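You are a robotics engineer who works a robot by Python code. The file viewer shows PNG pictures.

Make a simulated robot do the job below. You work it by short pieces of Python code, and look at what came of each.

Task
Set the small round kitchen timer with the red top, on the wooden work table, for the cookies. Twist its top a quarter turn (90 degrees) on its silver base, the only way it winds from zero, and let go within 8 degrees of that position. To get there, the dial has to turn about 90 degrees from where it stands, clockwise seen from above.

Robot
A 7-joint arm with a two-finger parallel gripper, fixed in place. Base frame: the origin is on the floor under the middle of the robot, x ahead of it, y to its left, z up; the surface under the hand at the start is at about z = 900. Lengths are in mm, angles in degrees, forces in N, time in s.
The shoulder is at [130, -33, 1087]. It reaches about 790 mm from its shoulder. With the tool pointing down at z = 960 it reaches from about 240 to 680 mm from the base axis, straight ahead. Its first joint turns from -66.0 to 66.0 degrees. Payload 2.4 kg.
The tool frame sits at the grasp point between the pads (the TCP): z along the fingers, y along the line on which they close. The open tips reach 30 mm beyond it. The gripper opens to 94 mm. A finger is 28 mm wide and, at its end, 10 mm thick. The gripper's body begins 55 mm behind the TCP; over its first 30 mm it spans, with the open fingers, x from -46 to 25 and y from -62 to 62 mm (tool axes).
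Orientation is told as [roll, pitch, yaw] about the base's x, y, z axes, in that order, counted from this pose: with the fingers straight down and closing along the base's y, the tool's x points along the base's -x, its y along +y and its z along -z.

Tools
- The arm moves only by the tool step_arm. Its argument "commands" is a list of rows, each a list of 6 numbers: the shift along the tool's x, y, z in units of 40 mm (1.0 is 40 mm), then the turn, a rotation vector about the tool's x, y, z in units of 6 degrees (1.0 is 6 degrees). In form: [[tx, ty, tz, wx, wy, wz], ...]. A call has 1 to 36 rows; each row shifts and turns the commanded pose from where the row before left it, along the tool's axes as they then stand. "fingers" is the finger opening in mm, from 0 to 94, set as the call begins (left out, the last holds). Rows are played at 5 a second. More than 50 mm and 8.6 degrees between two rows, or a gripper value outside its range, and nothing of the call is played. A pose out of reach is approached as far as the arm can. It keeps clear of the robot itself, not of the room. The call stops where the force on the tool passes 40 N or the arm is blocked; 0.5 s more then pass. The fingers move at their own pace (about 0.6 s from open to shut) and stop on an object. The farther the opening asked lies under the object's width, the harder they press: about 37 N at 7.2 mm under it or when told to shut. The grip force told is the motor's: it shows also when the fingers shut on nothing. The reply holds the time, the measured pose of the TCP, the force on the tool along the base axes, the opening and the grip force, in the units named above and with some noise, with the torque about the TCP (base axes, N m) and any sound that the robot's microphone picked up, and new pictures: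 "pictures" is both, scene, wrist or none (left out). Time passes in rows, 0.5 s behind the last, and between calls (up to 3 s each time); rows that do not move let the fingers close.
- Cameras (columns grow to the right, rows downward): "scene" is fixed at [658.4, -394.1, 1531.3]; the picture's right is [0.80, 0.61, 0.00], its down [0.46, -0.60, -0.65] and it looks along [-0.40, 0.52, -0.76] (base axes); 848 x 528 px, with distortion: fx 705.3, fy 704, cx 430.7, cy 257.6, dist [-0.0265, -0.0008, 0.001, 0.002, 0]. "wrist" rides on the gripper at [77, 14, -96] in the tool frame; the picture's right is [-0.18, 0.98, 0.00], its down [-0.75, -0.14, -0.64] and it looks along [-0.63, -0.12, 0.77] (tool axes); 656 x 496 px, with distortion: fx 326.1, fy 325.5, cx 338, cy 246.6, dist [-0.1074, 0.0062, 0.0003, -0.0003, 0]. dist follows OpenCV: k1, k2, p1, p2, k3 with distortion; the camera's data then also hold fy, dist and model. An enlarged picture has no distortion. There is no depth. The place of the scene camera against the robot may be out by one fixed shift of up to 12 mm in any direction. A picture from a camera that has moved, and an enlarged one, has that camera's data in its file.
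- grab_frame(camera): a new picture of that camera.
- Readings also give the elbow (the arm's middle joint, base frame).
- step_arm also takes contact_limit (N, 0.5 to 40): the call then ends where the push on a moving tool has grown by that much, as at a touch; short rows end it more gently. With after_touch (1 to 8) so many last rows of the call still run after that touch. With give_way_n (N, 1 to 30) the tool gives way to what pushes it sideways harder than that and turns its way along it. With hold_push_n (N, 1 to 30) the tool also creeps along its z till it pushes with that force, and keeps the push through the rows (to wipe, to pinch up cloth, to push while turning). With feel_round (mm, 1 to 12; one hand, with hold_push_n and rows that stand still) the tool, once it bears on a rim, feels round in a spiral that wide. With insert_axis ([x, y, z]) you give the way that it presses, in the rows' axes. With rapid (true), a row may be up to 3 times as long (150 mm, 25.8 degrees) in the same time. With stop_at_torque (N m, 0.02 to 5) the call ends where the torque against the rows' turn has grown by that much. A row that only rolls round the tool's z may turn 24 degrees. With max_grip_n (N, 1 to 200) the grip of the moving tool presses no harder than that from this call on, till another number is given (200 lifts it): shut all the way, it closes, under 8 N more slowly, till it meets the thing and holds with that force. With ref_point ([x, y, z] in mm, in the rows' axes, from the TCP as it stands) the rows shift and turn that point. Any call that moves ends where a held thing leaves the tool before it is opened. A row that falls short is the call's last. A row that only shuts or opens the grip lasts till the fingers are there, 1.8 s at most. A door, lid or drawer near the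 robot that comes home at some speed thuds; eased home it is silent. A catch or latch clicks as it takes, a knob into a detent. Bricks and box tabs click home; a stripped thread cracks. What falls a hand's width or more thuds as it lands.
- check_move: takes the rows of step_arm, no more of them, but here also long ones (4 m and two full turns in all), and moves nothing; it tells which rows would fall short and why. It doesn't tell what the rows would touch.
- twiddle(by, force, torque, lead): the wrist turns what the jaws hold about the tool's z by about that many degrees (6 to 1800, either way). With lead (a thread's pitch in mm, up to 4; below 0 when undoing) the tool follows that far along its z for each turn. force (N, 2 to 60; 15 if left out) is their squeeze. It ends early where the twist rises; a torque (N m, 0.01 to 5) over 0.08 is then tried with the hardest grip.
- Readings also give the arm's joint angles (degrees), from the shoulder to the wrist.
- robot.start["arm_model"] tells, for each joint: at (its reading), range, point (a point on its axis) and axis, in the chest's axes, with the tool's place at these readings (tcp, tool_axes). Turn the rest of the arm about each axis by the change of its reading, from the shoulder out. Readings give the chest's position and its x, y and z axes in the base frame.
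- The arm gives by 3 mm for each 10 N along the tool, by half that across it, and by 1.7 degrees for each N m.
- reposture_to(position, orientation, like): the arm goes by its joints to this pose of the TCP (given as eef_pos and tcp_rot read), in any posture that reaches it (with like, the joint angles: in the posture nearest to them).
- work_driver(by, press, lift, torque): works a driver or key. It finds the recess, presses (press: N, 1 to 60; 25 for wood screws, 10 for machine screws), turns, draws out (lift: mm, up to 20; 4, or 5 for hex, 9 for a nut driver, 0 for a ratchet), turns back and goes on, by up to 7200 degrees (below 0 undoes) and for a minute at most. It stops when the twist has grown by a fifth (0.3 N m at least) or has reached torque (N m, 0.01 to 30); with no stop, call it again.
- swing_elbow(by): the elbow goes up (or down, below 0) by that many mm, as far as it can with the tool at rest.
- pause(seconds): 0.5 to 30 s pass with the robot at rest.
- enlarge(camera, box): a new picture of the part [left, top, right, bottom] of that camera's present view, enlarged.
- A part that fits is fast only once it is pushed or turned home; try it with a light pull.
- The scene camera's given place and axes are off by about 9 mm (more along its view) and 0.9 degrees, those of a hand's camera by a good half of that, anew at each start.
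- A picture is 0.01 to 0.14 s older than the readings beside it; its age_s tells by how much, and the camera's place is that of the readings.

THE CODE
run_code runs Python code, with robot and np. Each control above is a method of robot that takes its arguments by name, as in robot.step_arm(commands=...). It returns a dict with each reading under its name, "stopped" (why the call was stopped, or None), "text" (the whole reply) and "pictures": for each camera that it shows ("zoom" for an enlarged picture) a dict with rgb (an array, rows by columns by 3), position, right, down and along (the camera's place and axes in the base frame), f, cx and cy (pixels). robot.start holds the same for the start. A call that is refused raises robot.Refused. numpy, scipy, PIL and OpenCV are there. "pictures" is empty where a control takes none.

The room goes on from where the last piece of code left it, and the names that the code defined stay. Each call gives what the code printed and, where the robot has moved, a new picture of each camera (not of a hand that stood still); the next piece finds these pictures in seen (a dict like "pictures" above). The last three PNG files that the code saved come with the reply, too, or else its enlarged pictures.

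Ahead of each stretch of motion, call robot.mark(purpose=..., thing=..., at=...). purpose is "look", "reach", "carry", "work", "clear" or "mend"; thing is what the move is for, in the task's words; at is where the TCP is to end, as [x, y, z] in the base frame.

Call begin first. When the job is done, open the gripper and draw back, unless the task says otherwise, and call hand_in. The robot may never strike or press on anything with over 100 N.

Request:
begin()

```text
The code runs in /workdir/runs/start0.
t: 0.0
eef_pos: [466.5, 93.2, 1165.9]
tcp_rot: [0.0, -0.1, -0.1]
ft_force: [0.2, -0.4, 0.9]
moment: [0.0, 0.01, -0.03]
gripper_width: 93.9
grip_force: 0.1
joint angles: [14.4, -35.0, 13.0, 90.1, 0.0, 76.9, 20.5]
elbow: [214.6, -1.1, 1399.6]
chest position: [0.3, -0.6, 1119.4]
chest axes: [[1.0, 0.0, 0.0], [0.0, 1.0, 0.0], [0.0, 0.0, 1.0]]
at 0 s; pictures: scene, wrist
```

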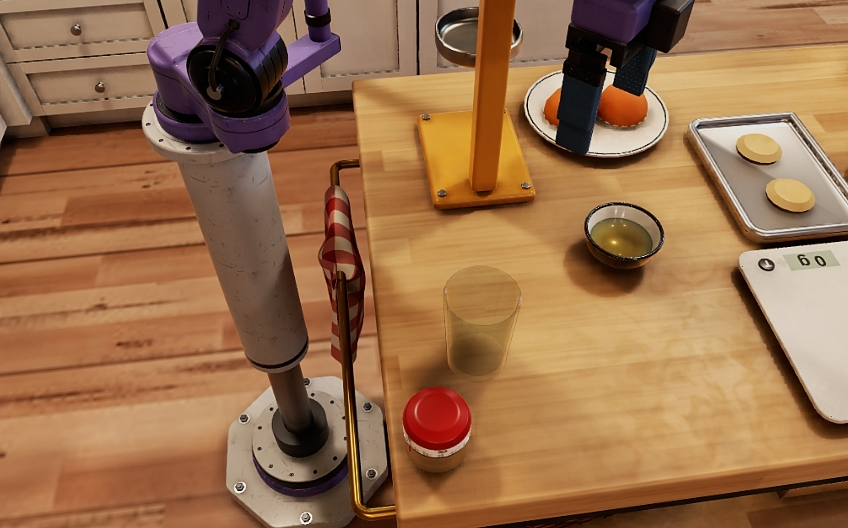

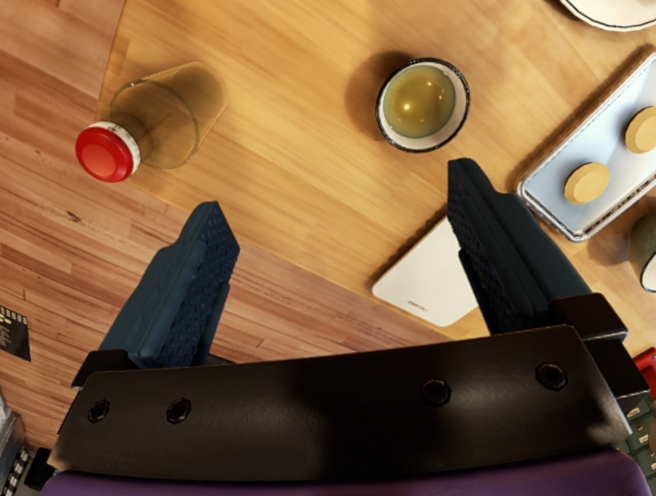

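```python
import json
s=robot.start
print({k:v for k,v in s.items() if k not in('pictures',)})
for k,p in s['pictures'].items():
    print(k,{a:b for a,b in p.items() if a!='rgb'})
from PIL import Image
z1=robot.enlarge(camera='scene',box=[380,370,500,490])
Image.fromarray(z1['pictures']['zoom']['rgb']).save('z1.png')
z2=robot.enlarge(camera='wrist',box=[55,95,175,215])
Image.fromarray(z2['pictures']['zoom']['rgb']).save('z2.png')
for z in (z1,z2): print({a:b for a,b in z['pictures']['zoom'].items() if a!='rgb'}, z['pictures']['zoom']['rgb'].shape)
```

```text
{'stopped': None, 'text': 't: 0.0\neef_pos: [466.5, 93.2, 1165.9]\ntcp_rot: [0.0, -0.1, -0.1]\nft_force: [0.2, -0.4, 0.9]\nmoment: [0.0, 0.01, -0.03]\ngripper_width: 93.9\ngrip_force: 0.1\njoint angles: [14.4, -35.0, 13.0, 90.1, 0.0, 76.9, 20.5]\nelbow: [214.6, -1.1, 1399.6]\nchest position: [0.3, -0.6, 1119.4]\nchest axes: [[1.0, 0.0, 0.0], [0.0, 1.0, 0.0], [0.0, 0.0, 1.0]]', 't': 0.0, 'eef_pos': [466.5, 93.2, 1165.9], 'tcp_rot': [0.0, -0.1, -0.1], 'ft_force': [0.2, -0.4, 0.9], 'moment': [0.0, 0.01, -0.03], 'gripper_width': 93.9, 'grip_force': 0.1, 'joint angles': [14.4, -35.0, 13.0, 90.1, 0.0, 76.9, 20.5], 'elbow': [214.6, -1.1, 1399.6], 'chest position': [0.3, -0.6, 1119.4], 'chest axes': [[1.0, 0.0, 0.0], [0.0, 1.0, 0.0], [0.0, 0.0, 1.0]], 'arm_model': {'at': [14.44, -34.98, 12.98, 90.07, -0.01, 76.94, 20.54], 'range': [[-64.0, 64.0], [-129.0, 129.0], [-84.0, 118.0], [2.0, 147.0], [-164.0, 164.0], [-115.0, 115.0], [-172.0, 172.0]], 'point': [[0.0, 0.0, -113.0], [129.8, -33.4, -33.0], [129.8, -33.4, 0.0], [215.2, -1.4, 277.8], [299.3, 30.1, 284.2], [466.0, 92.6, 242.9], [466.0, 92.6, 179.9]], 'axis': [[0.0, 0.0, -1.0], [0.0, 0.0, -1.0], [-0.3508, 0.9364, 0.0], [-0.3508, 0.9364, 0.0], [0.9123, 0.3418, -0.2257],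 [-0.3508, 0.9364, -0.0001], [0.0002, 0.0, -1.0]], 'slides': [False, False, False, False, False, False, False], 'tcp': [466.1, 92.5, 44.9], 'tool_axes': [[-1.0, 0.0, -0.0002], [0.0, 1.0, 0.0], [0.0002, 0.0, -1.0]]}}
scene {'position': array([ 658.4, -394.1, 1531.3]), 'right': array([0.7952, 0.6064, 0.    ]), 'down': array([ 0.459 , -0.602 , -0.6534]), 'along': array([-0.3962,  0.5196, -0.757 ]), 'f': 705.3, 'cx': 430.7, 'cy': 257.6, 'fy': 704.0, 'dist': array([-0.0265, -0.0008,  0.001 ,  0.002 ,  0.    ]), 'model': 'radial', 'age_s': 0.085}
wrist {'position': array([ 388.7,  107.5, 1261.1]), 'right': array([0.1842, 0.9829, 0.0013]), 'down': array([ 0.7535, -0.1421,  0.642 ]), 'along': array([ 0.6312, -0.1173, -0.7668]), 'f': 326.1, 'cx': 338.0, 'cy': 246.6, 'fy': 325.5, 'dist': array([-0.1074,  0.0062,  0.0003, -0.0003,  0.    ]), 'model': 'radial', 'age_s': 0.072}
{'position': array([ 658.4, -394.1, 1531.3]), 'right': array([0.7952, 0.6064, 0.    ]), 'down': array([ 0.459 , -0.602 , -0.6534]), 'along': array([-0.3962,  0.5196, -0.757 ]), 'f': 3076.0, 'cx': 383.9, 'cy': -491.2, 'age_s': 0.085} (527, 848, 3)
{'position': array([ 388.7,  107.5, 1261.1]), 'right': array([0.1842, 0.9829, 0.0013]), 'down': array([ 0.7535, -0.1421,  0.642 ]), 'along': array([ 0.6312, -0.1173, -0.7668]), 'f': 1157.6, 'cx': 1200.2, 'cy': 617.2, 'age_s': 0.072} (502, 656, 3)
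at 0 s; pictures: z1.png, z2.png
```

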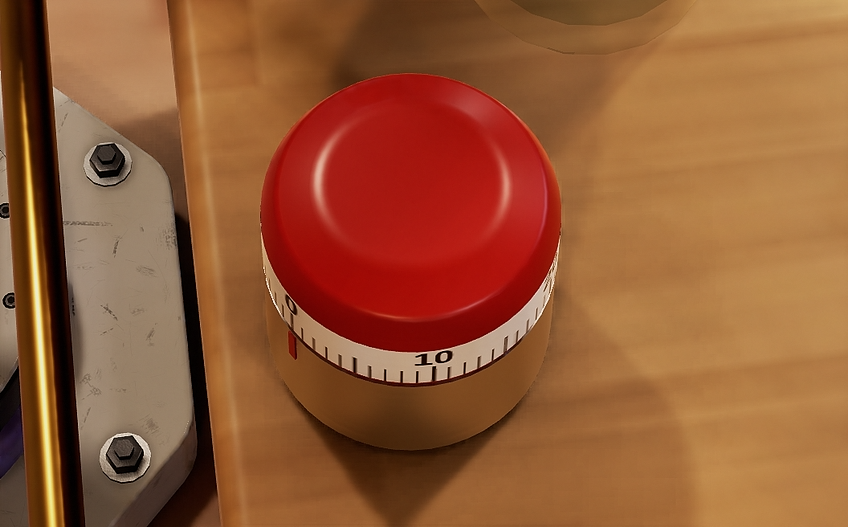

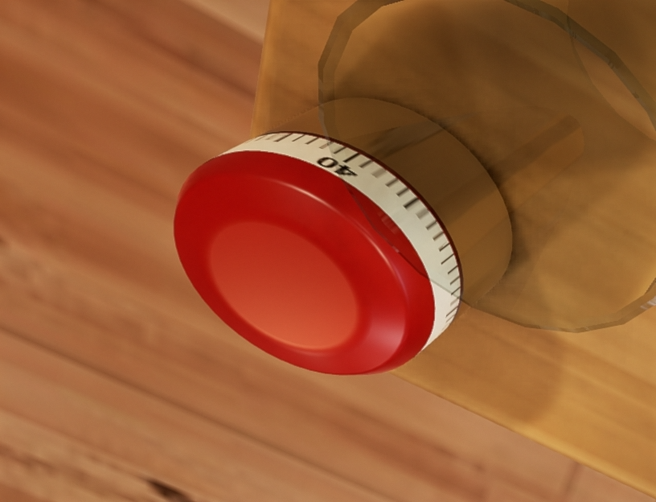

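```python
import cv2
def ray(c,u,v):
    if 'dist' in c:
        K=np.array([[c['f'],0,c['cx']],[0,c['fy'],c['cy']],[0,0,1]])
        x,y=cv2.undistortPoints(np.array([[[u,v]]],float),K,np.array(c['dist']))[0,0]
    else:
        x=(u-c['cx'])/c['f'];y=(v-c['cy'])/c['f']
    d=c['right']*x+c['down']*y+c['along']
    return np.array(c['position'],float),d/np.linalg.norm(d)
def proj(c,P):
    P=np.atleast_2d(P)-c['position']
    Q=np.stack([P@c['right'],P@c['down'],P@c['along']],1)
    if 'dist' in c:
        K=np.array([[c['f'],0,c['cx']],[0,c['fy'],c['cy']],[0,0,1]])
        return cv2.projectPoints(Q,np.zeros(3),np.zeros(3),K,np.array(c['dist']))[0][:,0]
    return np.stack([Q[:,0]/Q[:,2]*c['f']+c['cx'],Q[:,1]/Q[:,2]*c['f']+c['cy']],1)
def tri(*rs):
    A=np.zeros((3,3));b=np.zeros(3)
    for o,d in rs:
        M=np.eye(3)-np.outer(d,d);A+=M;b+=M@o
    P=np.linalg.solve(A,b)
    return P,[np.linalg.norm(np.cross(P-o,d)) for o,d in rs]
def atz(c,u,v,z):
    o,d=ray(c,u,v);return o+d*(z-o[2])/d[2]
S=s['pictures']['scene'];W=s['pictures']['wrist'];Z1=z1['pictures']['zoom'];Z2=z2['pictures']['zoom']
np.set_printoptions(precision=1,suppress=True)
print('timer top',tri(ray(Z1,412,180),ray(Z2,283,285)))
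print('bowl',tri(ray(S,624,231),ray(W,423,105)))
print('glass top',tri(ray(S,483,294),ray(W,152,122)))
print('glass bottom',tri(ray(S,476,350),ray(W,190,98)))
print('cookie',tri(ray(S,790,193),ray(W,588,183)))
print('scale corner',tri(ray(S,830,420),ray(W,374,291)))
for z in (890,900,910):
    print(z,'timer bottom front',atz(Z1,410,450,z),'glass bot',atz(S,476,350,z),'corner',atz(S,398,527,z),atz(S,353,82,z),atz(S,847,458,z))
    print('stand', atz(S,483,188,z+10))
a=robot.enlarge(camera='scene',box=[380,230,580,490])
Image.fromarray(a['pictures']['zoom']['rgb']).save('z1b.png')
b=robot.enlarge(camera='wrist',box=[55,40,255,215])
Image.fromarray(b['pictures']['zoom']['rgb']).save('z2b.png')
c=robot.enlarge(camera='scene',box=[380,0,720,220])
Image.fromarray(c['pictures']['zoom']['rgb']).save('z3b.png')
```

```text
timer top (array([ 474.5, -150.6,  971.3]), [np.float64(4.435853883439638), np.float64(4.435853883439627)])
bowl (array([497.3, 174.7, 939.3]), [np.float64(4.595985168530982), np.float64(4.595985168530847)])
glass top (array([ 446.6,  -46.9, 1013. ]), [np.float64(6.763724573723976), np.float64(6.7637245737240175)])
glass bottom (array([449.5, -51.6, 926.1]), [np.float64(4.625480550434002), np.float64(4.625480550434065)])
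cookie (array([629.9, 389. , 914.2]), [np.float64(0.9904546335320489), np.float64(0.990454633532054)])
scale corner (array([768.1,  93.6, 920.1]), [np.float64(0.196428739659043), np.float64(0.19642873965911015)])
890 timer bottom front [ 491.5 -165.9  890. ] glass bot [441.6 -29.2 890. ] corner [ 494.7 -228.6  890. ] [ 11.1 257.6 890. ] [799.8  86.4 890. ]
stand [309.5 175.  900. ]
900 timer bottom front [ 494.1 -169.4  900. ] glass bot [445.  -34.9 900. ] corner [ 497.2 -231.1  900. ] [ 21.2 247.5 900. ] [797.6  78.9 900. ]
stand [315.  165.9 910. ]
910 timer bottom front [ 496.7 -173.   910. ] glass bot [448.3 -40.6 910. ] corner [ 499.8 -233.7  910. ] [ 31.3 237.3 910. ] [795.4  71.4 910. ]
stand [320.6 156.9 920. ]
at 0 s; pictures: z1b.png, z2b.png, z3b.png
```

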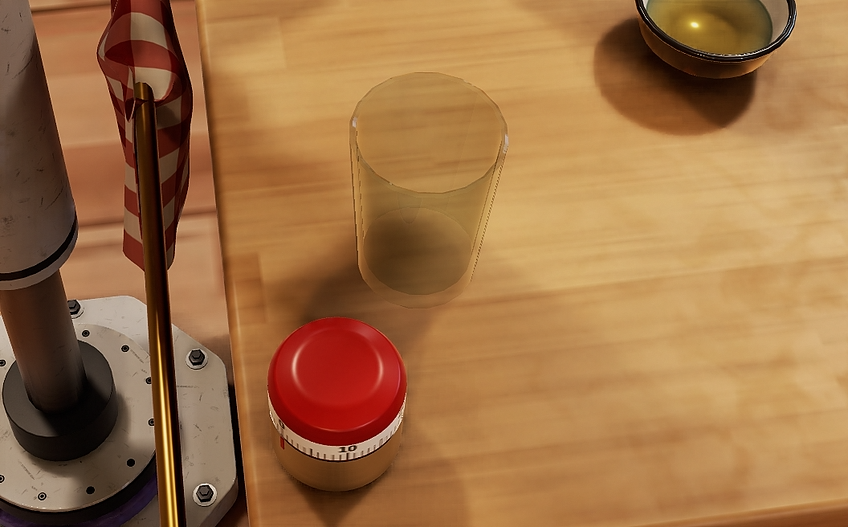

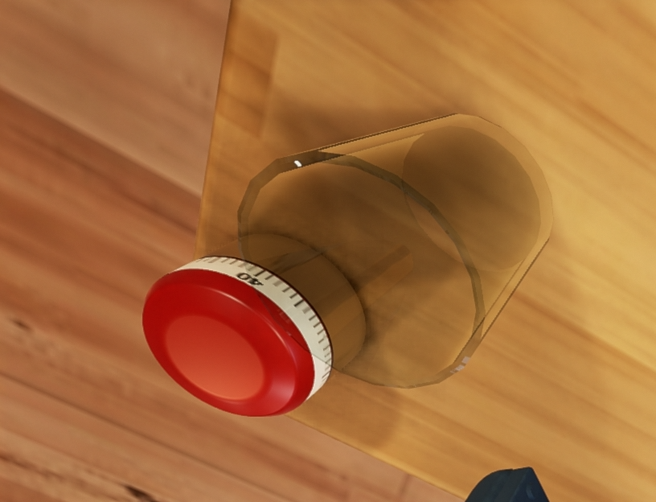

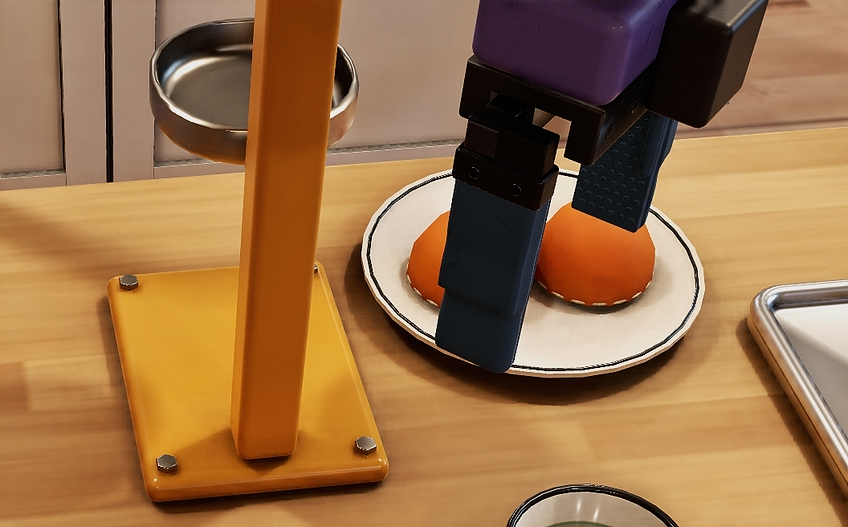

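```python
zz=robot.enlarge(camera='scene',box=[392,380,484,480])
Z3=zz['pictures']['zoom'];print({a:b for a,b in Z3.items() if a!='rgb'})
im=Image.fromarray(Z3['rgb']).crop((200,0,650,527)).resize((900,1054),Image.LANCZOS);im.save('z3.png')
zw=robot.enlarge(camera='wrist',box=[170,130,510,330])
ZW=zw['pictures']['zoom'];Image.fromarray(ZW['rgb']).save('zw.png');print({a:b for a,b in ZW.items() if a!='rgb'})
```

```text
{'position': array([ 658.4, -394.1, 1531.3]), 'right': array([0.8, 0.6, 0. ]), 'down': array([ 0.5, -0.6, -0.7]), 'along': array([-0.4,  0.5, -0.8]), 'f': 3693.8, 'cx': 386.5, 'cy': -642.4, 'age_s': 0.085}
{'position': array([ 388.7,  107.5, 1261.1]), 'right': array([0.2, 1. , 0. ]), 'down': array([ 0.8, -0.1,  0.6]), 'along': array([ 0.6, -0.1, -0.8]), 'f': 600.1, 'cx': 323.6, 'cy': 283.6, 'age_s': 0.072}
at 0 s; pictures: z3.png, zw.png
```

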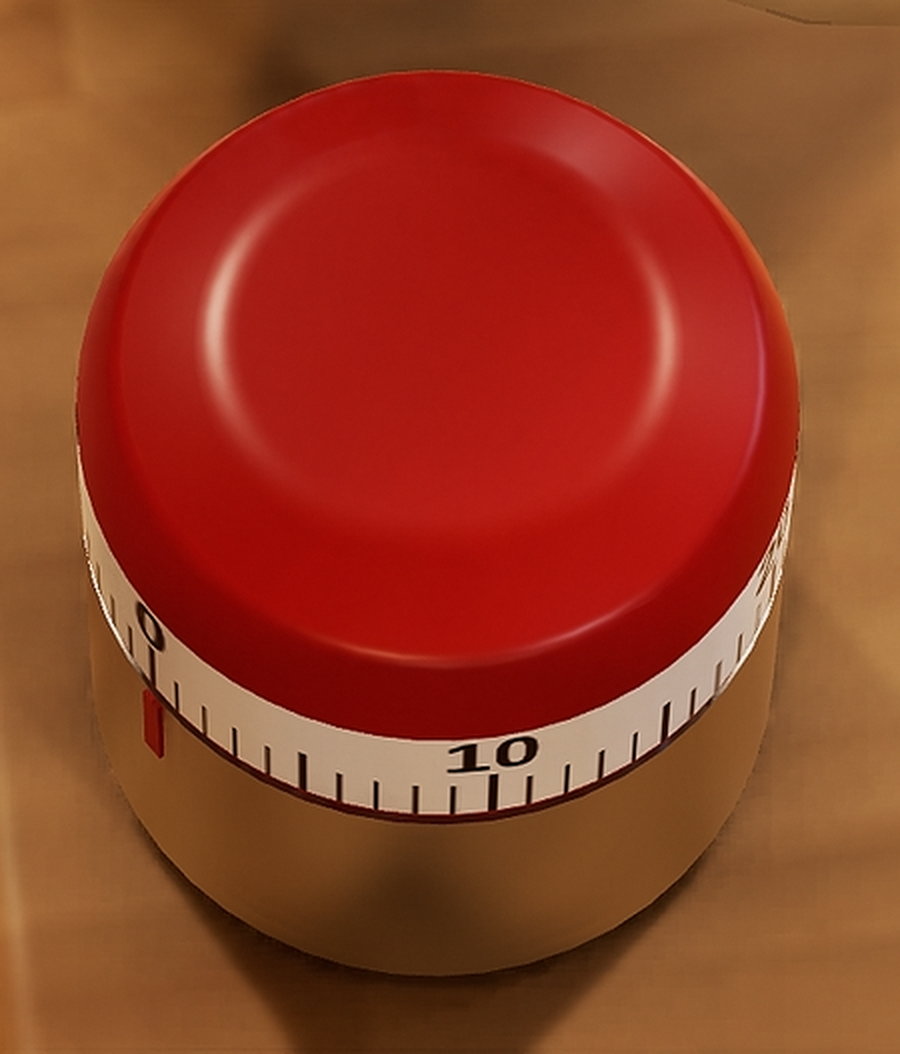

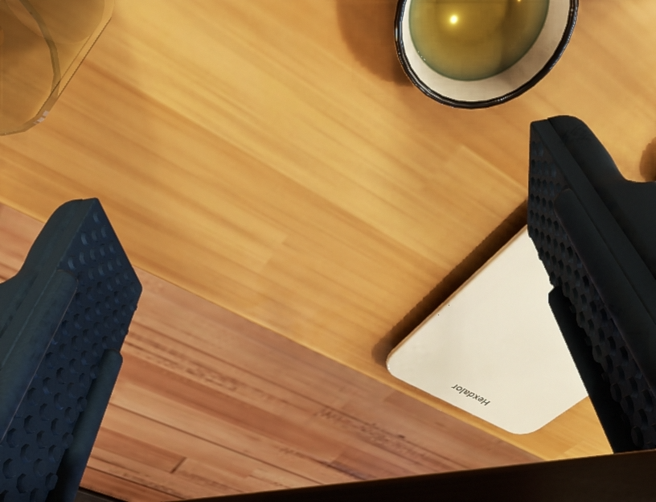

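```python
from scipy.optimize import least_squares
np.set_printoptions(precision=2,suppress=True)
def c3(p): return (200+(p[0]+.5)/2-.5,(p[1]+.5)/2-.5)
ticks={0:(153,684),1:(178,709),2:(206,733),3:(237,755),4:(269,774),5:(304,789),6:(340,801),7:(377,809),8:(416,813),9:(454,813),10:(493,810),11:(530,803),12:(567,792),13:(601,777),14:(634,760),15:(665,739),16:(692,715),17:(717,688)}
bot=[(150,858),(200,904),(260,942),(340,968),(430,976),(520,966),(600,938),(680,885),(735,815)]
wtop=[(100,515),(180,630),(250,687),(340,727),(440,740),(540,727),(640,680),(720,610),(780,510)]
flat=[(213,325),(668,345),(440,135),(440,535),(270,205),(275,465),(610,475),(620,220)]
def ring(c,pts,cx,cy,r,z):
    return [np.hypot(*(atz(c,*p,z)[:2]-[cx,cy]))-r for p in pts]
def res(x):
    cx,cy,r,zs,a0,zw_,zt,rt=x
    out=[]
    for k,p in ticks.items():
        a=np.radians(a0+6*k)
        out+=list((proj(Z3,[cx+r*np.cos(a),cy+r*np.sin(a),zs])[0]-c3(p))/5.7)
    out+=ring(Z3,map(c3,bot),cx,cy,r-0.3,900)+ring(Z3,map(c3,wtop),cx,cy,r,zw_)+ring(Z3,map(c3,flat),cx,cy,rt,zt)
    return out
f=least_squares(res,[475,-145,31,930,-105,940,965,20]);print(f.x,np.abs(f.fun).max())
# wrist view
ws=[(270,132),(300,133),(340,144),(380,165),(420,200),(450,245),(461,285),(455,318)]
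wb=[(330,100),(370,97),(420,112),(470,150),(500,195),(512,240),(500,280)]
ww=[(225,153),(270,151),(320,167),(370,200),(410,245),(432,295),(428,340)]
wf=[(210,250),(250,222),(310,243),(350,290),(353,330),(315,347),(260,328),(222,290)]
def res2(x):
    cx,cy,dz=x;r=f.x[2]
    return ring(Z2,ws,cx,cy,r,f.x[3]+dz)+ring(Z2,wb,cx,cy,r-.3,900+dz)+ring(Z2,ww,cx,cy,r,f.x[5]+dz)+ring(Z2,wf,cx,cy,f.x[7],f.x[6]+dz)
g=least_squares(res2,[475,-150,0]);print(g.x,np.abs(g.fun).max())
g=least_squares(lambda x:res2([*x,0]),[475,-150]);print(g.x,np.abs(g.fun).max())
A=a['pictures']['zoom'];B=b['pictures']['zoom']
gt=[(350,125),(370,90),(420,71),(470,84),(507,130),(490,172),(425,194),(372,172)]
gb=[(358,270),(380,297),(415,308),(452,298),(474,272)]
h=least_squares(lambda x:ring(A,gt,x[0],x[1],x[2],x[3])+ring(A,gb,x[0],x[1],x[4],900),[447,-47,36,1010,30]);print('glass',h.x)
print('finger corners',proj(ZW,[[466.5-14,93.2-47,1135.9],[466.5+14,93.2-47,1135.9],[466.5-14,93.2+47,1135.9],[466.5+14,93.2+47,1135.9]]))
C=c['pictures']['zoom']
print('scene fingers',proj(C,[[466.5-14,93.2-57,1135.9],[466.5+14,93.2-57,1135.9],[466.5-14,93.2+47,1135.9],[466.5+14,93.2+47,1135.9]]),C['f'])
```

```text
[ 475.54 -145.14   31.45  935.01 -104.23  949.74  961.49   19.21] 1.0937423605311132
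[ 473.25 -160.1     1.05] 2.336590746893865
[ 473.5  -160.88] 2.4101560244252482
glass [ 449.75  -41.41   36.14 1006.6    31.36]
finger corners [[120.05 184.91]
 [161.58 274.3 ]
 [521.75 116.17]
 [519.04 220.22]]
scene fingers [[408.56 352.99]
 [476.25 384.25]
 [546.46 215.79]
 [610.86 242.09]] 1670.1
at 0 s; pictures: none, as the robot has not moved
```

```python
from scipy.spatial.transform import Rotation as Rot
R0=np.diag([-1.,1,-1])
def RR(rpy): return Rot.from_euler('xyz',rpy,degrees=True).as_matrix()@R0
def rows_to(p0,r0,p1,r1,n,smooth=True):
    p0=np.array(p0,float);p1=np.array(p1,float);Ra=RR(r0);Rb=RR(r1)
    w=Rot.from_matrix(Ra.T@Rb).as_rotvec()
    t=np.linspace(0,1,n+1); u=(1-np.cos(np.pi*t))/2 if smooth else t
    rows=[]
    for i in range(n):
        Ri=Ra@Rot.from_rotvec(w*u[i]).as_matrix();du=u[i+1]-u[i]
        rows.append([*map(float,Ri.T@(p1-p0)*du/40),*map(float,np.degrees(w)*du/6)])
    return rows
tgt=[471,-155,1035]
rows=rows_to(s['eef_pos'],s['tcp_rot'],tgt,[0,0,-31],12)
chk=robot.check_move(commands=rows+[[0,0,67/40,0,0,0],[0,0,0,0,0,15]]);print(chk['text'])
```

```text
every row is in reach
at 0 s; pictures: scene, wrist
```

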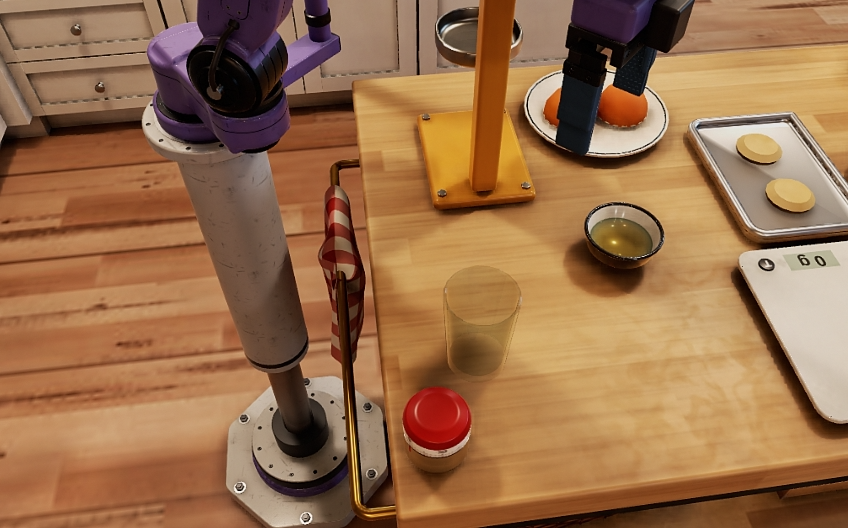

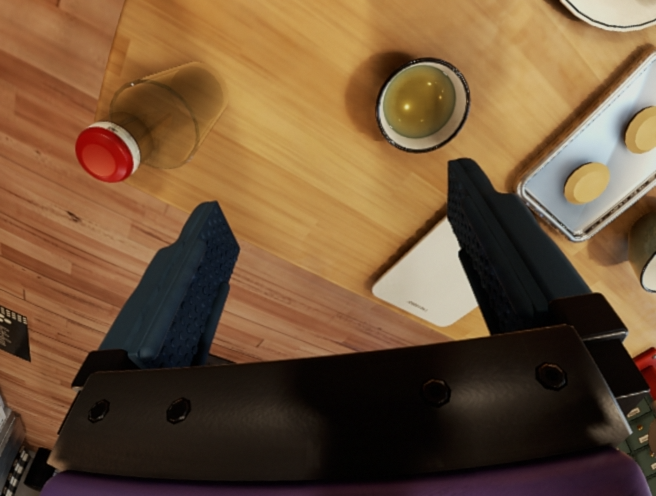

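```python
tgt=[471,-155,1040]
robot.mark(purpose='reach',thing='red top of the kitchen timer',at=[471,-155,968])
r1=robot.step_arm(commands=rows_to(s['eef_pos'],s['tcp_rot'],tgt,[0,0,-31],12),pictures='both');print(r1['text'])
e1=robot.enlarge(camera='wrist',box=[220,40,460,230])['pictures']['zoom'];Image.fromarray(e1['rgb']).save('e1.png')
e2=robot.enlarge(camera='scene',box=[360,290,540,490])['pictures']['zoom'];Image.fromarray(e2['rgb']).save('e2.png')
```

```text
t: 2.8
eef_pos: [472.6, -156.5, 1038.4]
tcp_rot: [-0.1, 0.0, -30.9]
ft_force: [-0.3, -0.2, 0.5]
moment: [-0.02, -0.01, 0.0]
gripper_width: 93.9
grip_force: 0.1
joint angles: [33.7, -20.9, 23.3, 103.8, -0.1, 53.1, 18.3]
elbow: [245.1, -105.0, 1373.1]
joints allow a turn about the tool's z of: [160.0, -190.0]
chest position: [0.3, -0.6, 1119.4]
chest axes: [[1.0, 0.0, 0.0], [0.0, 1.0, 0.0], [0.0, 0.0, 1.0]]
at 3 s; pictures: scene, wrist, e1.png, e2.png
```

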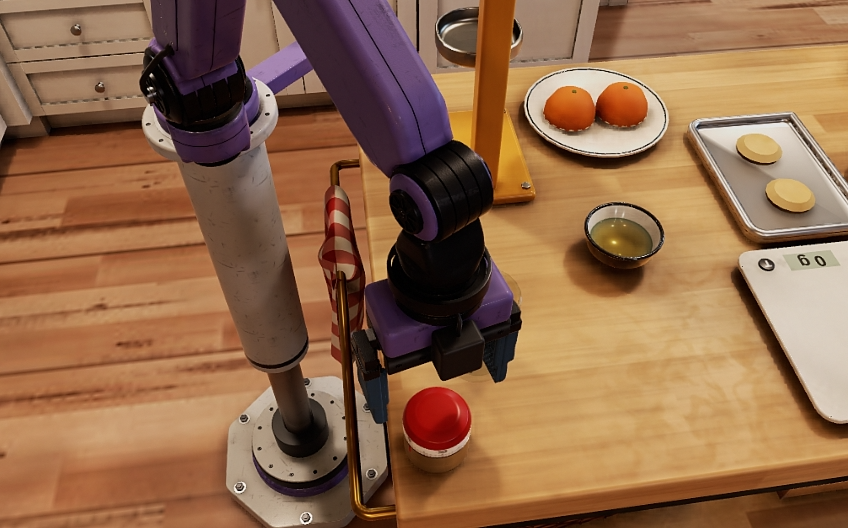

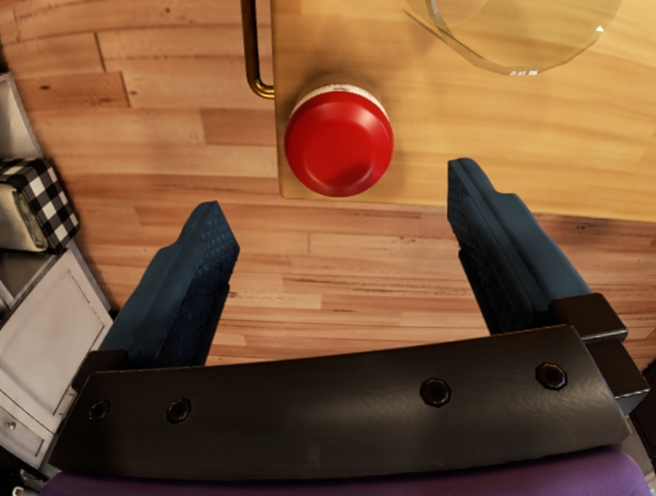

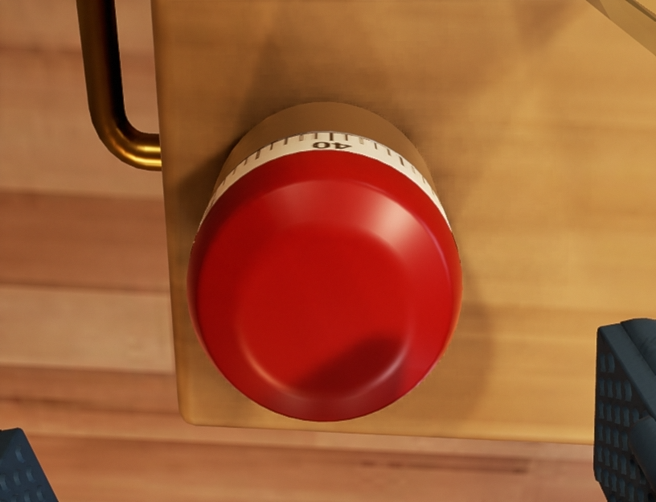

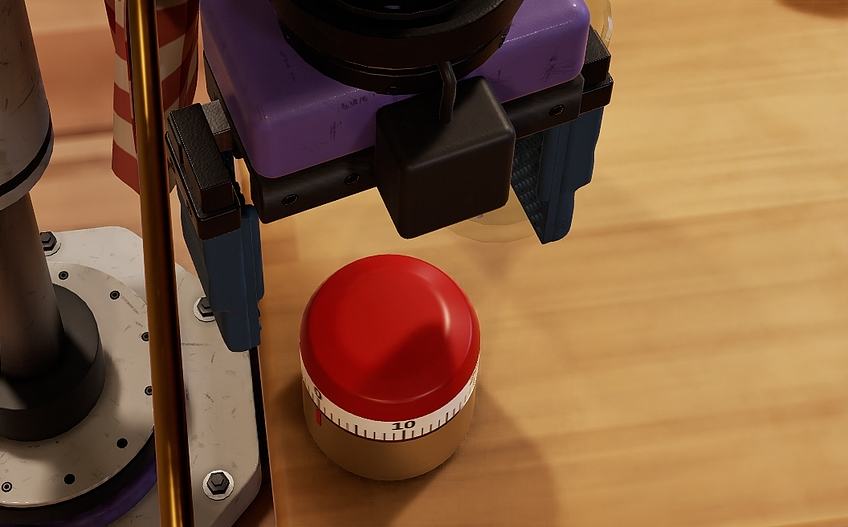

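```python
print(e1['position'],e1['f'],r1['pictures']['wrist']['position'],seen['wrist']['position'])
s1=[(222,182),(250,155),(290,137),(332,131),(375,140),(410,163),(435,195)]
w1=[(205,222),(235,182),(280,157),(330,150),(380,161),(420,187),(448,227)]
b1=[(240,140),(280,111),(330,101),(380,113),(412,142)]
f1=[(235,305),(260,245),(325,220),(390,250),(415,312),(385,372),(320,394),(260,368)]
def res3(x):
    cx,cy,dz=x;r=f.x[2]
    return ring(e1,s1,cx,cy,r,f.x[3]+dz)+ring(e1,b1,cx,cy,r-.3,900+dz)+ring(e1,w1,cx,cy,r,f.x[5]+dz)+ring(e1,f1,cx,cy,f.x[7],f.x[6]+dz)
g=least_squares(res3,[475,-150,0]);print(g.x,np.abs(g.fun).max())
g=least_squares(lambda x:res3([*x,0]),[475,-150]);print(g.x,np.abs(g.fun).max())
g=least_squares(lambda x:res3(x)+res2(x),[475,-150,0]);print('both',g.x,np.abs(g.fun).max())
print('top',tri(ray(e1,324,308),ray(Z2,283,285)))
P=np.array(r1['eef_pos']);R=RR(r1['tcp_rot'])
for y in (-47,47):
    for x in (-14,14):
        print(x,y,proj(e2,P+R@[x,y,30]))
pa=atz(e2,249,351,P[2]-30);pb=atz(e2,543,244,P[2]-30);print(pa,pb,np.linalg.norm(pa-pb),(pa+pb)/2,P+R@[-14,0,30])
```

```text
[ 414.6 -103.9 1134.6] 798.9 [ 414.6 -103.9 1134.6] [ 414.6 -103.9 1134.6]
[ 471.11 -153.66    5.5 ] 1.607166611830305
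[ 472.18 -154.56] 1.9230247061628276
both [ 470.73 -153.21    9.83] 2.74247056544559
top (array([ 468.89, -151.  ,  972.86]), [np.float64(1.2178887915471757), np.float64(1.217888791547269)])
-14 -47 [[237.65 354.78]]
14 -47 [[209.02 280.43]]
-14 47 [[513.68 256.31]]
14 47 [[478.48 187.47]]
[ 462.39 -200.9  1008.4 ] [ 513.72 -113.92 1008.4 ] 100.99916657795717 [ 488.05 -157.41 1008.4 ] [ 484.59 -163.73 1008.4 ]
at 3 s; pictures: none, as the robot has not moved
```

```python
def adj(c,e):
    M=np.stack([c['right'],c['down'],c['along']],1)
    M2=M@Rot.from_rotvec(np.radians(e[3:])).as_matrix()
    d=dict(c);d['position']=c['position']+M@e[:3];d['right'],d['down'],d['along']=M2.T;return d
P0=np.array(s['eef_pos']);Rs=RR(s['tcp_rot']);P1=np.array(r1['eef_pos']);R1=RR(r1['tcp_rot'])
def resall(x):
    es=x[:6];ew=x[6:12];cx,cy,r,z0,zs,zw_,zt,rt,a0,hw,fl,fw=x[12:]
    z3=adj(Z3,es);z2=adj(Z2,ew);E1=adj(e1,ew);E2=adj(e2,es);CC=adj(C,es);zw=adj(ZW,ew)
    out=[]
    for k,p in ticks.items():
        a=np.radians(a0+6*k);out+=list((proj(z3,[cx+r*np.cos(a),cy+r*np.sin(a),zs])[0]-c3(p))/5.7/.5)
    for cam,ss,bb,w_,ff in ((z3,[],list(map(c3,bot)),list(map(c3,wtop)),list(map(c3,flat))),(z2,ws,wb,ww,wf),(E1,s1,b1,w1,f1)):
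        out+=[v/.7 for v in ring(cam,ss,cx,cy,r,zs)+ring(cam,bb,cx,cy,r-.3,z0)+ring(cam,w_,cx,cy,r,zw_)]+[v/2 for v in ring(cam,ff,cx,cy,rt,zt)]
    for (sx,sy),p in {(1,-1):(97,198),(-1,-1):(142,288),(1,1):(530,122),(-1,1):(527,230)}.items():
        out+=list((proj(zw,P0+Rs@[sx*fw,sy*hw,fl])[0]-p)/4.1)
    for (sx,sy),p in {(-1,-1):(249,351),(-1,1):(543,244)}.items():
        out+=list((proj(E2,P1+R1@[sx*fw,sy*hw,fl])[0]-p)/3)
    for (sx,sy),p in {(1,1):(572,207),(-1,1):(638,232)}.items():
        out+=list((proj(CC,P0+Rs@[sx*fw,sy*hw,fl])[0]-p)/2.6)
    out+=list(es[:3]/7)+list(es[3:]/.55)+list(ew[:3]/3)+list(ew[3:]/.3)+[(fl-30)/1.5,(fw-14)/1,(hw-48)/3,(z0-900)/5]
    return out
F=least_squares(resall,[0]*12+[471,-153,31.4,900,935,950,963,19,-104,50,30,14]);print(F.x[:6],F.x[6:12],F.x[12:],np.abs(F.fun).max())
print(np.sqrt(np.diag(np.linalg.inv(F.jac.T@F.jac)))[12:])
```

```text
[-6.45  3.43  2.24  0.1  -0.08 -0.29] [ 1.26 -2.13  3.45  0.12  0.21  0.06] [ 472.29 -151.94   31.24  904.15  938.21  952.99  964.13   18.71 -103.8
   49.55   29.2    13.97] 1.4223076802884804
[0.51 0.51 0.2  1.9  1.7  1.68 1.84 0.42 0.4  0.48 1.29 0.39]
at 3 s; pictures: none, as the robot has not moved
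```

```python
tgt=[472.3,-152,972]
robot.mark(purpose='reach',thing='red top of the kitchen timer',at=tgt)
r2=robot.step_arm(commands=rows_to(r1['eef_pos'],[0,0,-31],tgt,[0,0,-31],6),fingers=80,pictures='both');print(r2['text'])
e3=robot.enlarge(camera='wrist',box=[190,90,490,320])['pictures']['zoom'];Image.fromarray(e3['rgb']).save('e1.png')
e4=robot.enlarge(camera='scene',box=[370,360,510,490])['pictures']['zoom'];Image.fromarray(e4['rgb']).save('e2.png')
```

```text
t: 4.3
eef_pos: [468.7, -151.4, 972.2]
tcp_rot: [-0.1, 0.0, -30.9]
ft_force: [0.7, 0.1, -0.2]
moment: [0.04, 0.04, 0.0]
gripper_width: 79.9
grip_force: 0.0
joint angles: [33.4, -21.1, 30.6, 108.8, -0.2, 40.7, 18.8]
elbow: [279.0, -107.3, 1358.2]
joints allow a turn about the tool's z of: [160.0, -200.0]
chest position: [0.3, -0.6, 1119.4]
chest axes: [[1.0, 0.0, 0.0], [0.0, 1.0, 0.0], [0.0, 0.0, 1.0]]
at 4 s; pictures: scene, wrist, e1.png, e2.png
```

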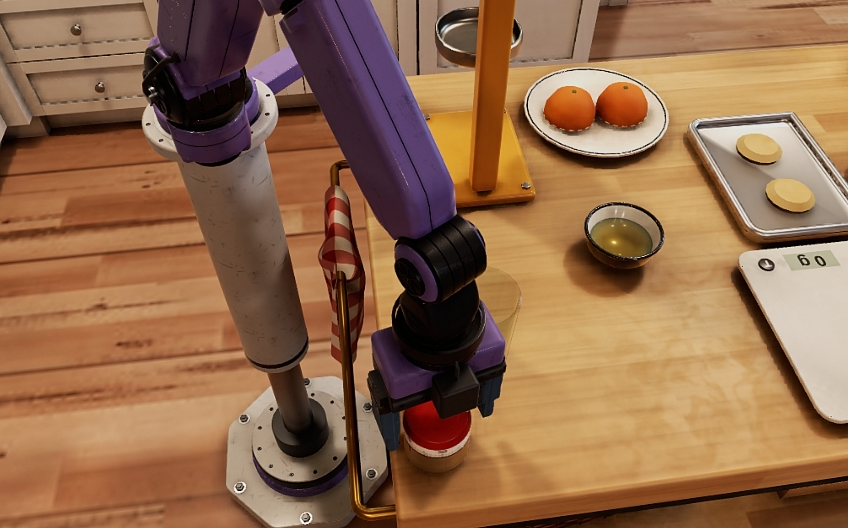

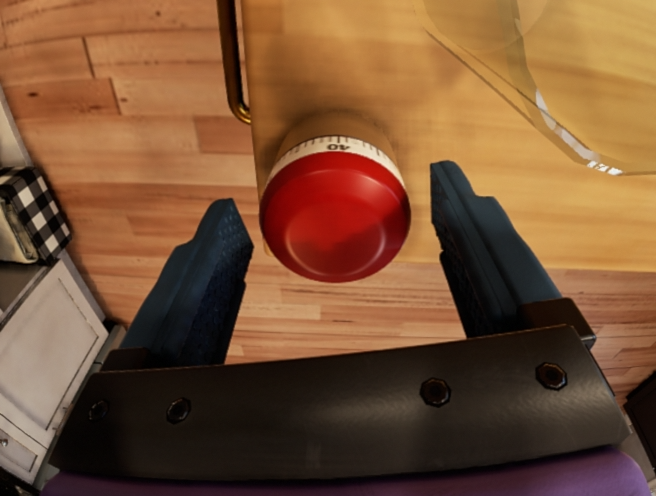

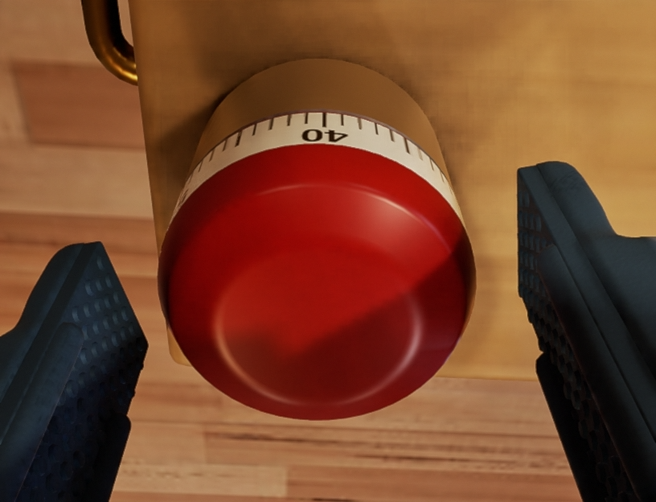

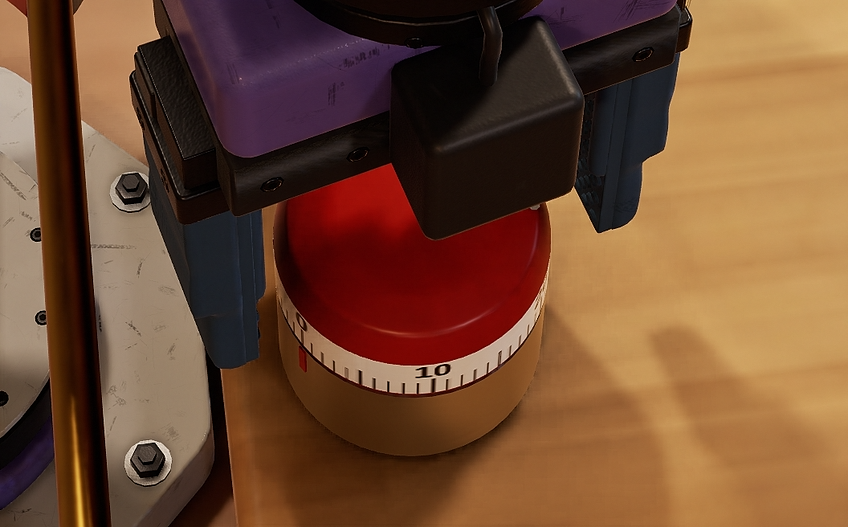

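```python
P2=np.array(r2['eef_pos']);R2=RR(r2['tcp_rot'])
t3={35:(239,133),36:(255,124),37:(272,118),38:(289,114),39:(307,112),40:(324,112),41:(342,114),42:(359,117),43:(375,123),44:(390,130),45:(404,139)}
w3=[(175,217),(215,175),(260,152),(325,144),(380,155),(425,179),(460,218)]
f3=[(218,325),(250,272),(320,250),(390,275),(417,330),(390,380),(318,403),(245,378)]
def resall2(x):
    out=resall(x)
    es=x[:6];ew=x[6:12];cx,cy,r,z0,zs,zw_,zt,rt,a0,hw,fl,fw=x[12:]
    E3=adj(e3,ew);E4=adj(e4,es)
    for k,p in t3.items():
        a=np.radians(a0+6*k);out+=list((proj(E3,[cx+r*np.cos(a),cy+r*np.sin(a),zs])[0]-p)/4.5/1.)
    out+=[v/.7 for v in ring(E3,w3,cx,cy,r,zw_)+ring(E3,[(225,98),(270,68),(325,58),(380,72),(420,108)],cx,cy,r-.3,z0)]+[v/2 for v in ring(E3,f3,cx,cy,rt,zt)]
    for (sx,sy),p in {(1,-1):(101,242),(-1,-1):(148,345),(1,1):(518,168),(-1,1):(519,292)}.items():
        out+=list((proj(E3,P2+R2@[sx*fw,sy*(hw-7),fl])[0]-p)/4.5)
    for (sx,sy),p in {(-1,-1):(246,365),(-1,1):(599,233)}.items():
        out+=list((proj(E4,P2+R2@[sx*fw,sy*(hw-7),fl])[0]-p)/4)
    return out
F2=least_squares(resall2,F.x);print(F2.x[:6],F2.x[6:12],F2.x[12:],np.abs(F2.fun).max())
print(np.sqrt(np.diag(np.linalg.inv(F2.jac.T@F2.jac)))[12:])
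print('centre in tool',R2.T@(np.array([*F2.x[12:14],F2.x[16]])-P2))
print(robot.grab_frame(camera='wrist')['text'])
```

```text
[-7.84  9.16  4.14  0.53  0.03 -0.36] [ 0.03 -3.06 -0.84 -0.21  0.75  0.83] [ 471.11 -150.64   29.52  896.17  930.92  945.99  963.74   19.01 -103.18
   50.16   28.99   14.52] 35.1707352117755
[0.35 0.33 0.17 1.57 1.45 1.46 1.55 0.37 0.35 0.34 1.29 0.32]
centre in tool [-1.68  1.96 41.27]
taken
at 4 s; pictures: none, as the robot has not moved
```

```python
t3={80-k:p for k,p in t3.items()}
F2=least_squares(resall2,F.x);print(F2.x[:6],F2.x[6:12],F2.x[12:],np.abs(F2.fun).max())
print(np.sqrt(np.diag(np.linalg.inv(F2.jac.T@F2.jac)))[12:])
print('centre in tool',R2.T@(np.array([*F2.x[12:14],F2.x[16]])-P2))
ew=F2.x[6:12];es=F2.x[:6]
h=least_squares(lambda x:ring(adj(A,es),gt,x[0],x[1],x[2],x[3])+ring(adj(A,es),gb,x[0],x[1],x[4],F2.x[15]),[447,-47,36,1010,30]);print('glass',h.x)
```

```text
[-4.22  3.88  1.91  0.18 -0.32 -0.18] [ 2.03 -2.06  4.79  0.53  0.05 -0.13] [ 471.05 -151.93   31.28  903.6   937.7   952.45  964.18   18.59 -103.31
   49.25   28.88   13.92] 1.8713288638587147
[0.34 0.32 0.18 1.56 1.45 1.46 1.56 0.37 0.33 0.34 1.29 0.31]
centre in tool [-2.29  0.81 34.49]
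glass [ 445.31  -49.39   35.83 1008.88   30.98]
at 4 s; pictures: none, as the robot has not moved
```

```python
robot.mark(purpose='reach',thing='red top of the kitchen timer',at=[471,-152,971])
r3=robot.step_arm(commands=[[-2.0/40,0.8/40,1.0/40,0,0,0],[0]*6,[0]*6,[0]*6],fingers=0,max_grip_n=35,pictures='both');print(r3['text'])
e5=robot.enlarge(camera='wrist',box=[190,90,490,320])['pictures']['zoom'];Image.fromarray(e5['rgb']).save('e1.png')
e6=robot.enlarge(camera='scene',box=[370,360,510,490])['pictures']['zoom'];Image.fromarray(e6['rgb']).save('e2.png')
```

```text
t: 5.6
eef_pos: [471.8, -152.5, 971.6]
tcp_rot: [-0.1, -0.1, -30.9]
ft_force: [0.0, -0.4, 0.4]
mean force: [0.1, 0.2, -0.1]
moment: [-0.01, 0.04, 0.0]
gripper_width: 61.1
grip_force: 37.0
joint angles: [33.2, -21.0, 31.0, 108.2, -0.2, 40.9, 18.8]
elbow: [279.0, -107.7, 1357.3]
joints allow a turn about the tool's z of: [160.0, -200.0]
chest position: [0.3, -0.6, 1119.4]
chest axes: [[1.0, 0.0, 0.0], [0.0, 1.0, 0.0], [0.0, 0.0, 1.0]]
at 6 s; pictures: scene, wrist, e1.png, e2.png
```

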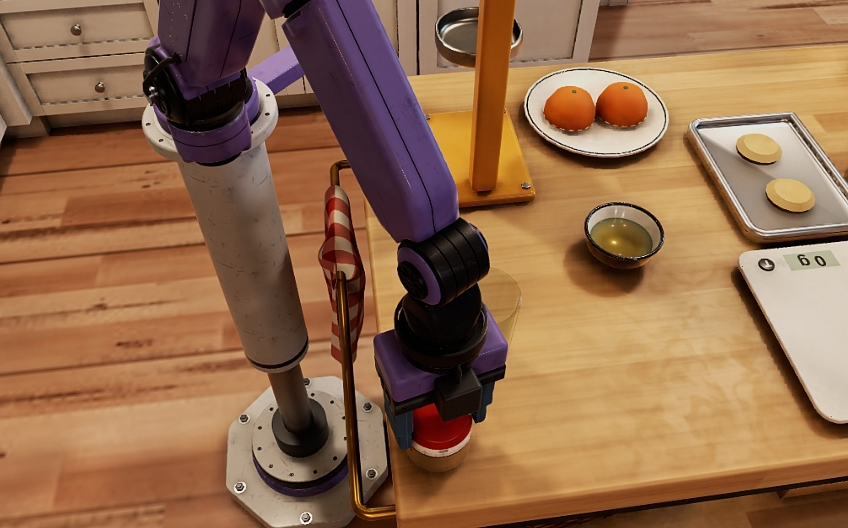

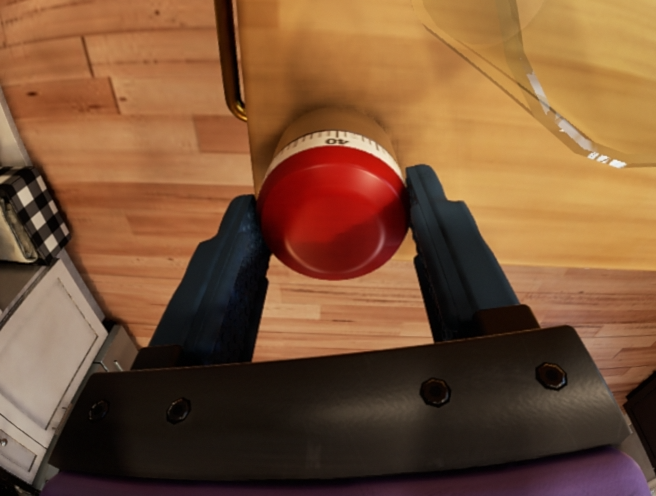

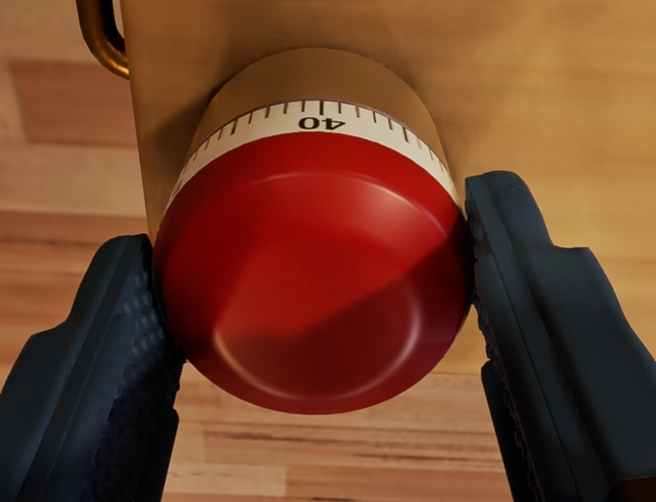

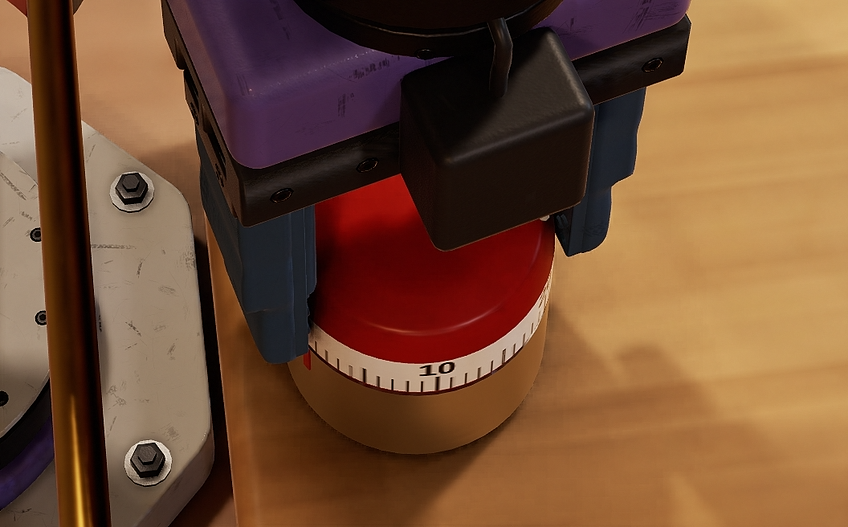

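```python
robot.mark(purpose='work',thing='red top of the kitchen timer',at=[471.5,-152,971])
r4=robot.step_arm(commands=[[0]*6]*2+[[0,0,0,0,0,1]]*4,hold_push_n=10,pictures='both');print(r4['text'])
e7=robot.enlarge(camera='wrist',box=[190,90,490,320])['pictures']['zoom'];Image.fromarray(e7['rgb']).save('e1.png')
e8=robot.enlarge(camera='scene',box=[370,360,510,490])['pictures']['zoom'];Image.fromarray(e8['rgb']).save('e2.png')
```

```text
t: 7.2
eef_pos: [471.8, -152.6, 971.6]
tcp_rot: [-0.2, 0.0, -54.6]
ft_force: [-1.8, 0.1, 10.2]
moment: [0.05, 0.07, 0.03]
gripper_width: 61.1
grip_force: 37.4
joint angles: [30.1, -16.7, 30.8, 108.7, -0.1, 40.7, 41.3]
elbow: [284.4, -108.8, 1358.0]
joints allow a turn about the tool's z of: [140.0, -220.0]
chest position: [0.1, -0.5, 1119.4]
chest axes: [[1.0, 0.0, 0.0002], [0.0, 1.0, -0.0001], [-0.0002, 0.0001, 1.0]]
at 7 s; pictures: scene, wrist, e1.png, e2.png
```

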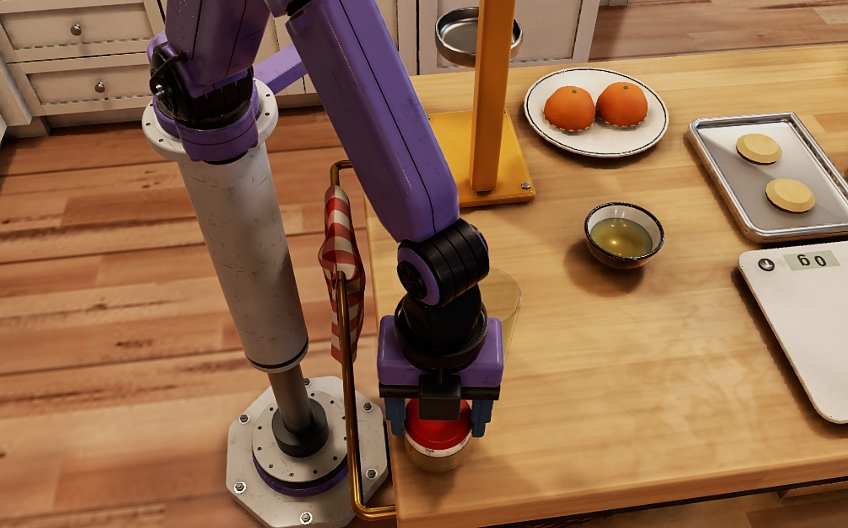

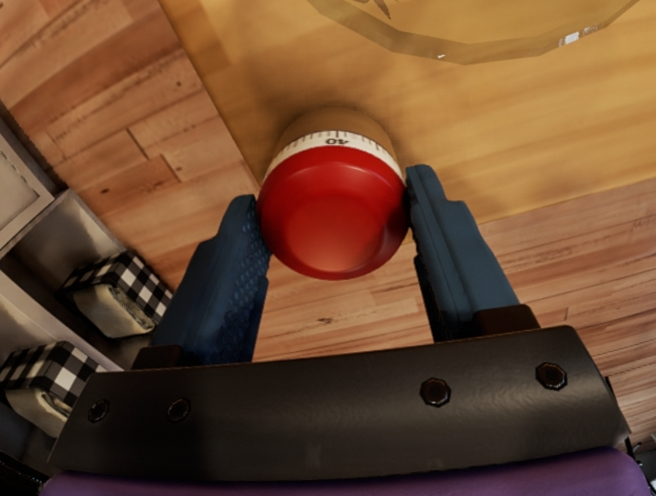

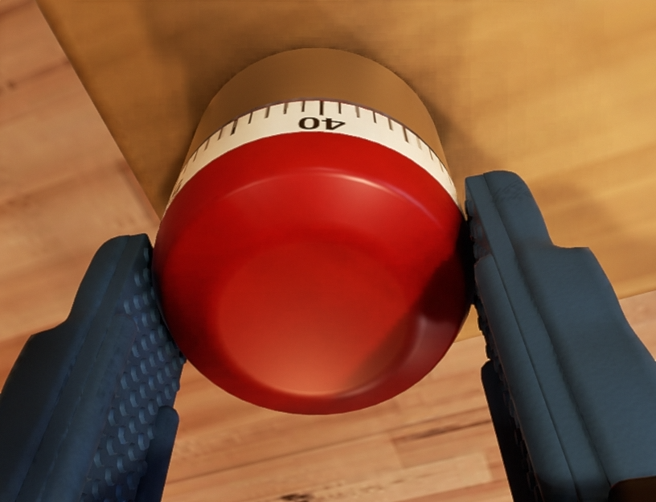

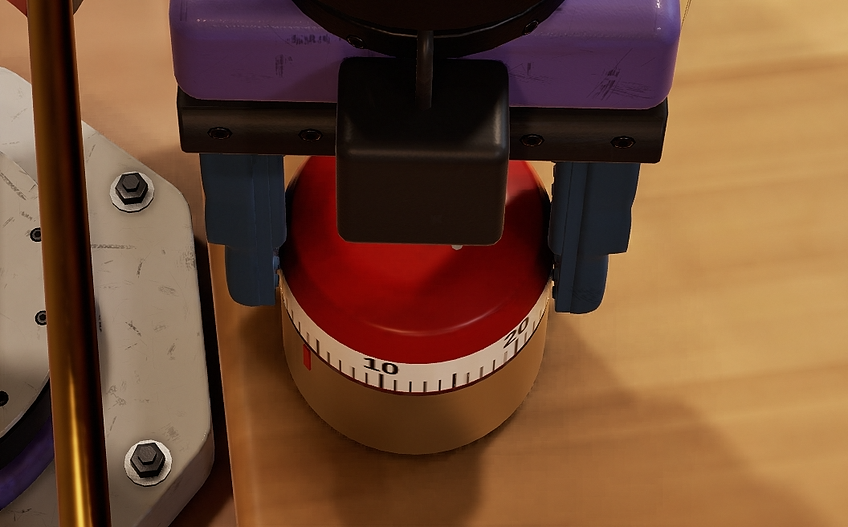

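```python
robot.mark(purpose='work',thing='red top of the kitchen timer',at=[471.5,-152,971])
r5=robot.step_arm(commands=[[0,0,0,0,0,66.4/66]]*11,hold_push_n=10,pictures='both');print(r5['text'])
e9=robot.enlarge(camera='wrist',box=[190,90,490,320])['pictures']['zoom'];Image.fromarray(e9['rgb']).save('e1.png')
e10=robot.enlarge(camera='scene',box=[370,360,510,490])['pictures']['zoom'];Image.fromarray(e10['rgb']).save('e2.png')
e11=robot.enlarge(camera='scene',box=[392,392,484,480])['pictures']['zoom'];Image.fromarray(e11['rgb']).crop((190,200,590,500)).resize((1200,900),Image.LANCZOS).save('e3.png')
```

```text
t: 9.8
eef_pos: [471.4, -152.8, 971.6]
tcp_rot: [-0.3, 0.1, -121.0]
ft_force: [-1.8, 0.9, 10.1]
moment: [-0.03, 0.02, 0.02]
gripper_width: 61.1
grip_force: 37.0
joint angles: [21.2, -4.4, 30.2, 109.8, 0.1, 40.2, 104.2]
elbow: [289.5, -98.8, 1358.3]
joints allow a turn about the tool's z of: [70.0, -290.0]
chest position: [0.1, -0.6, 1119.4]
chest axes: [[1.0, 0.0, 0.0002], [0.0, 1.0, -0.0001], [-0.0002, 0.0001, 1.0]]
at 10 s; pictures: scene, wrist, e1.png, e2.png, e3.png
```

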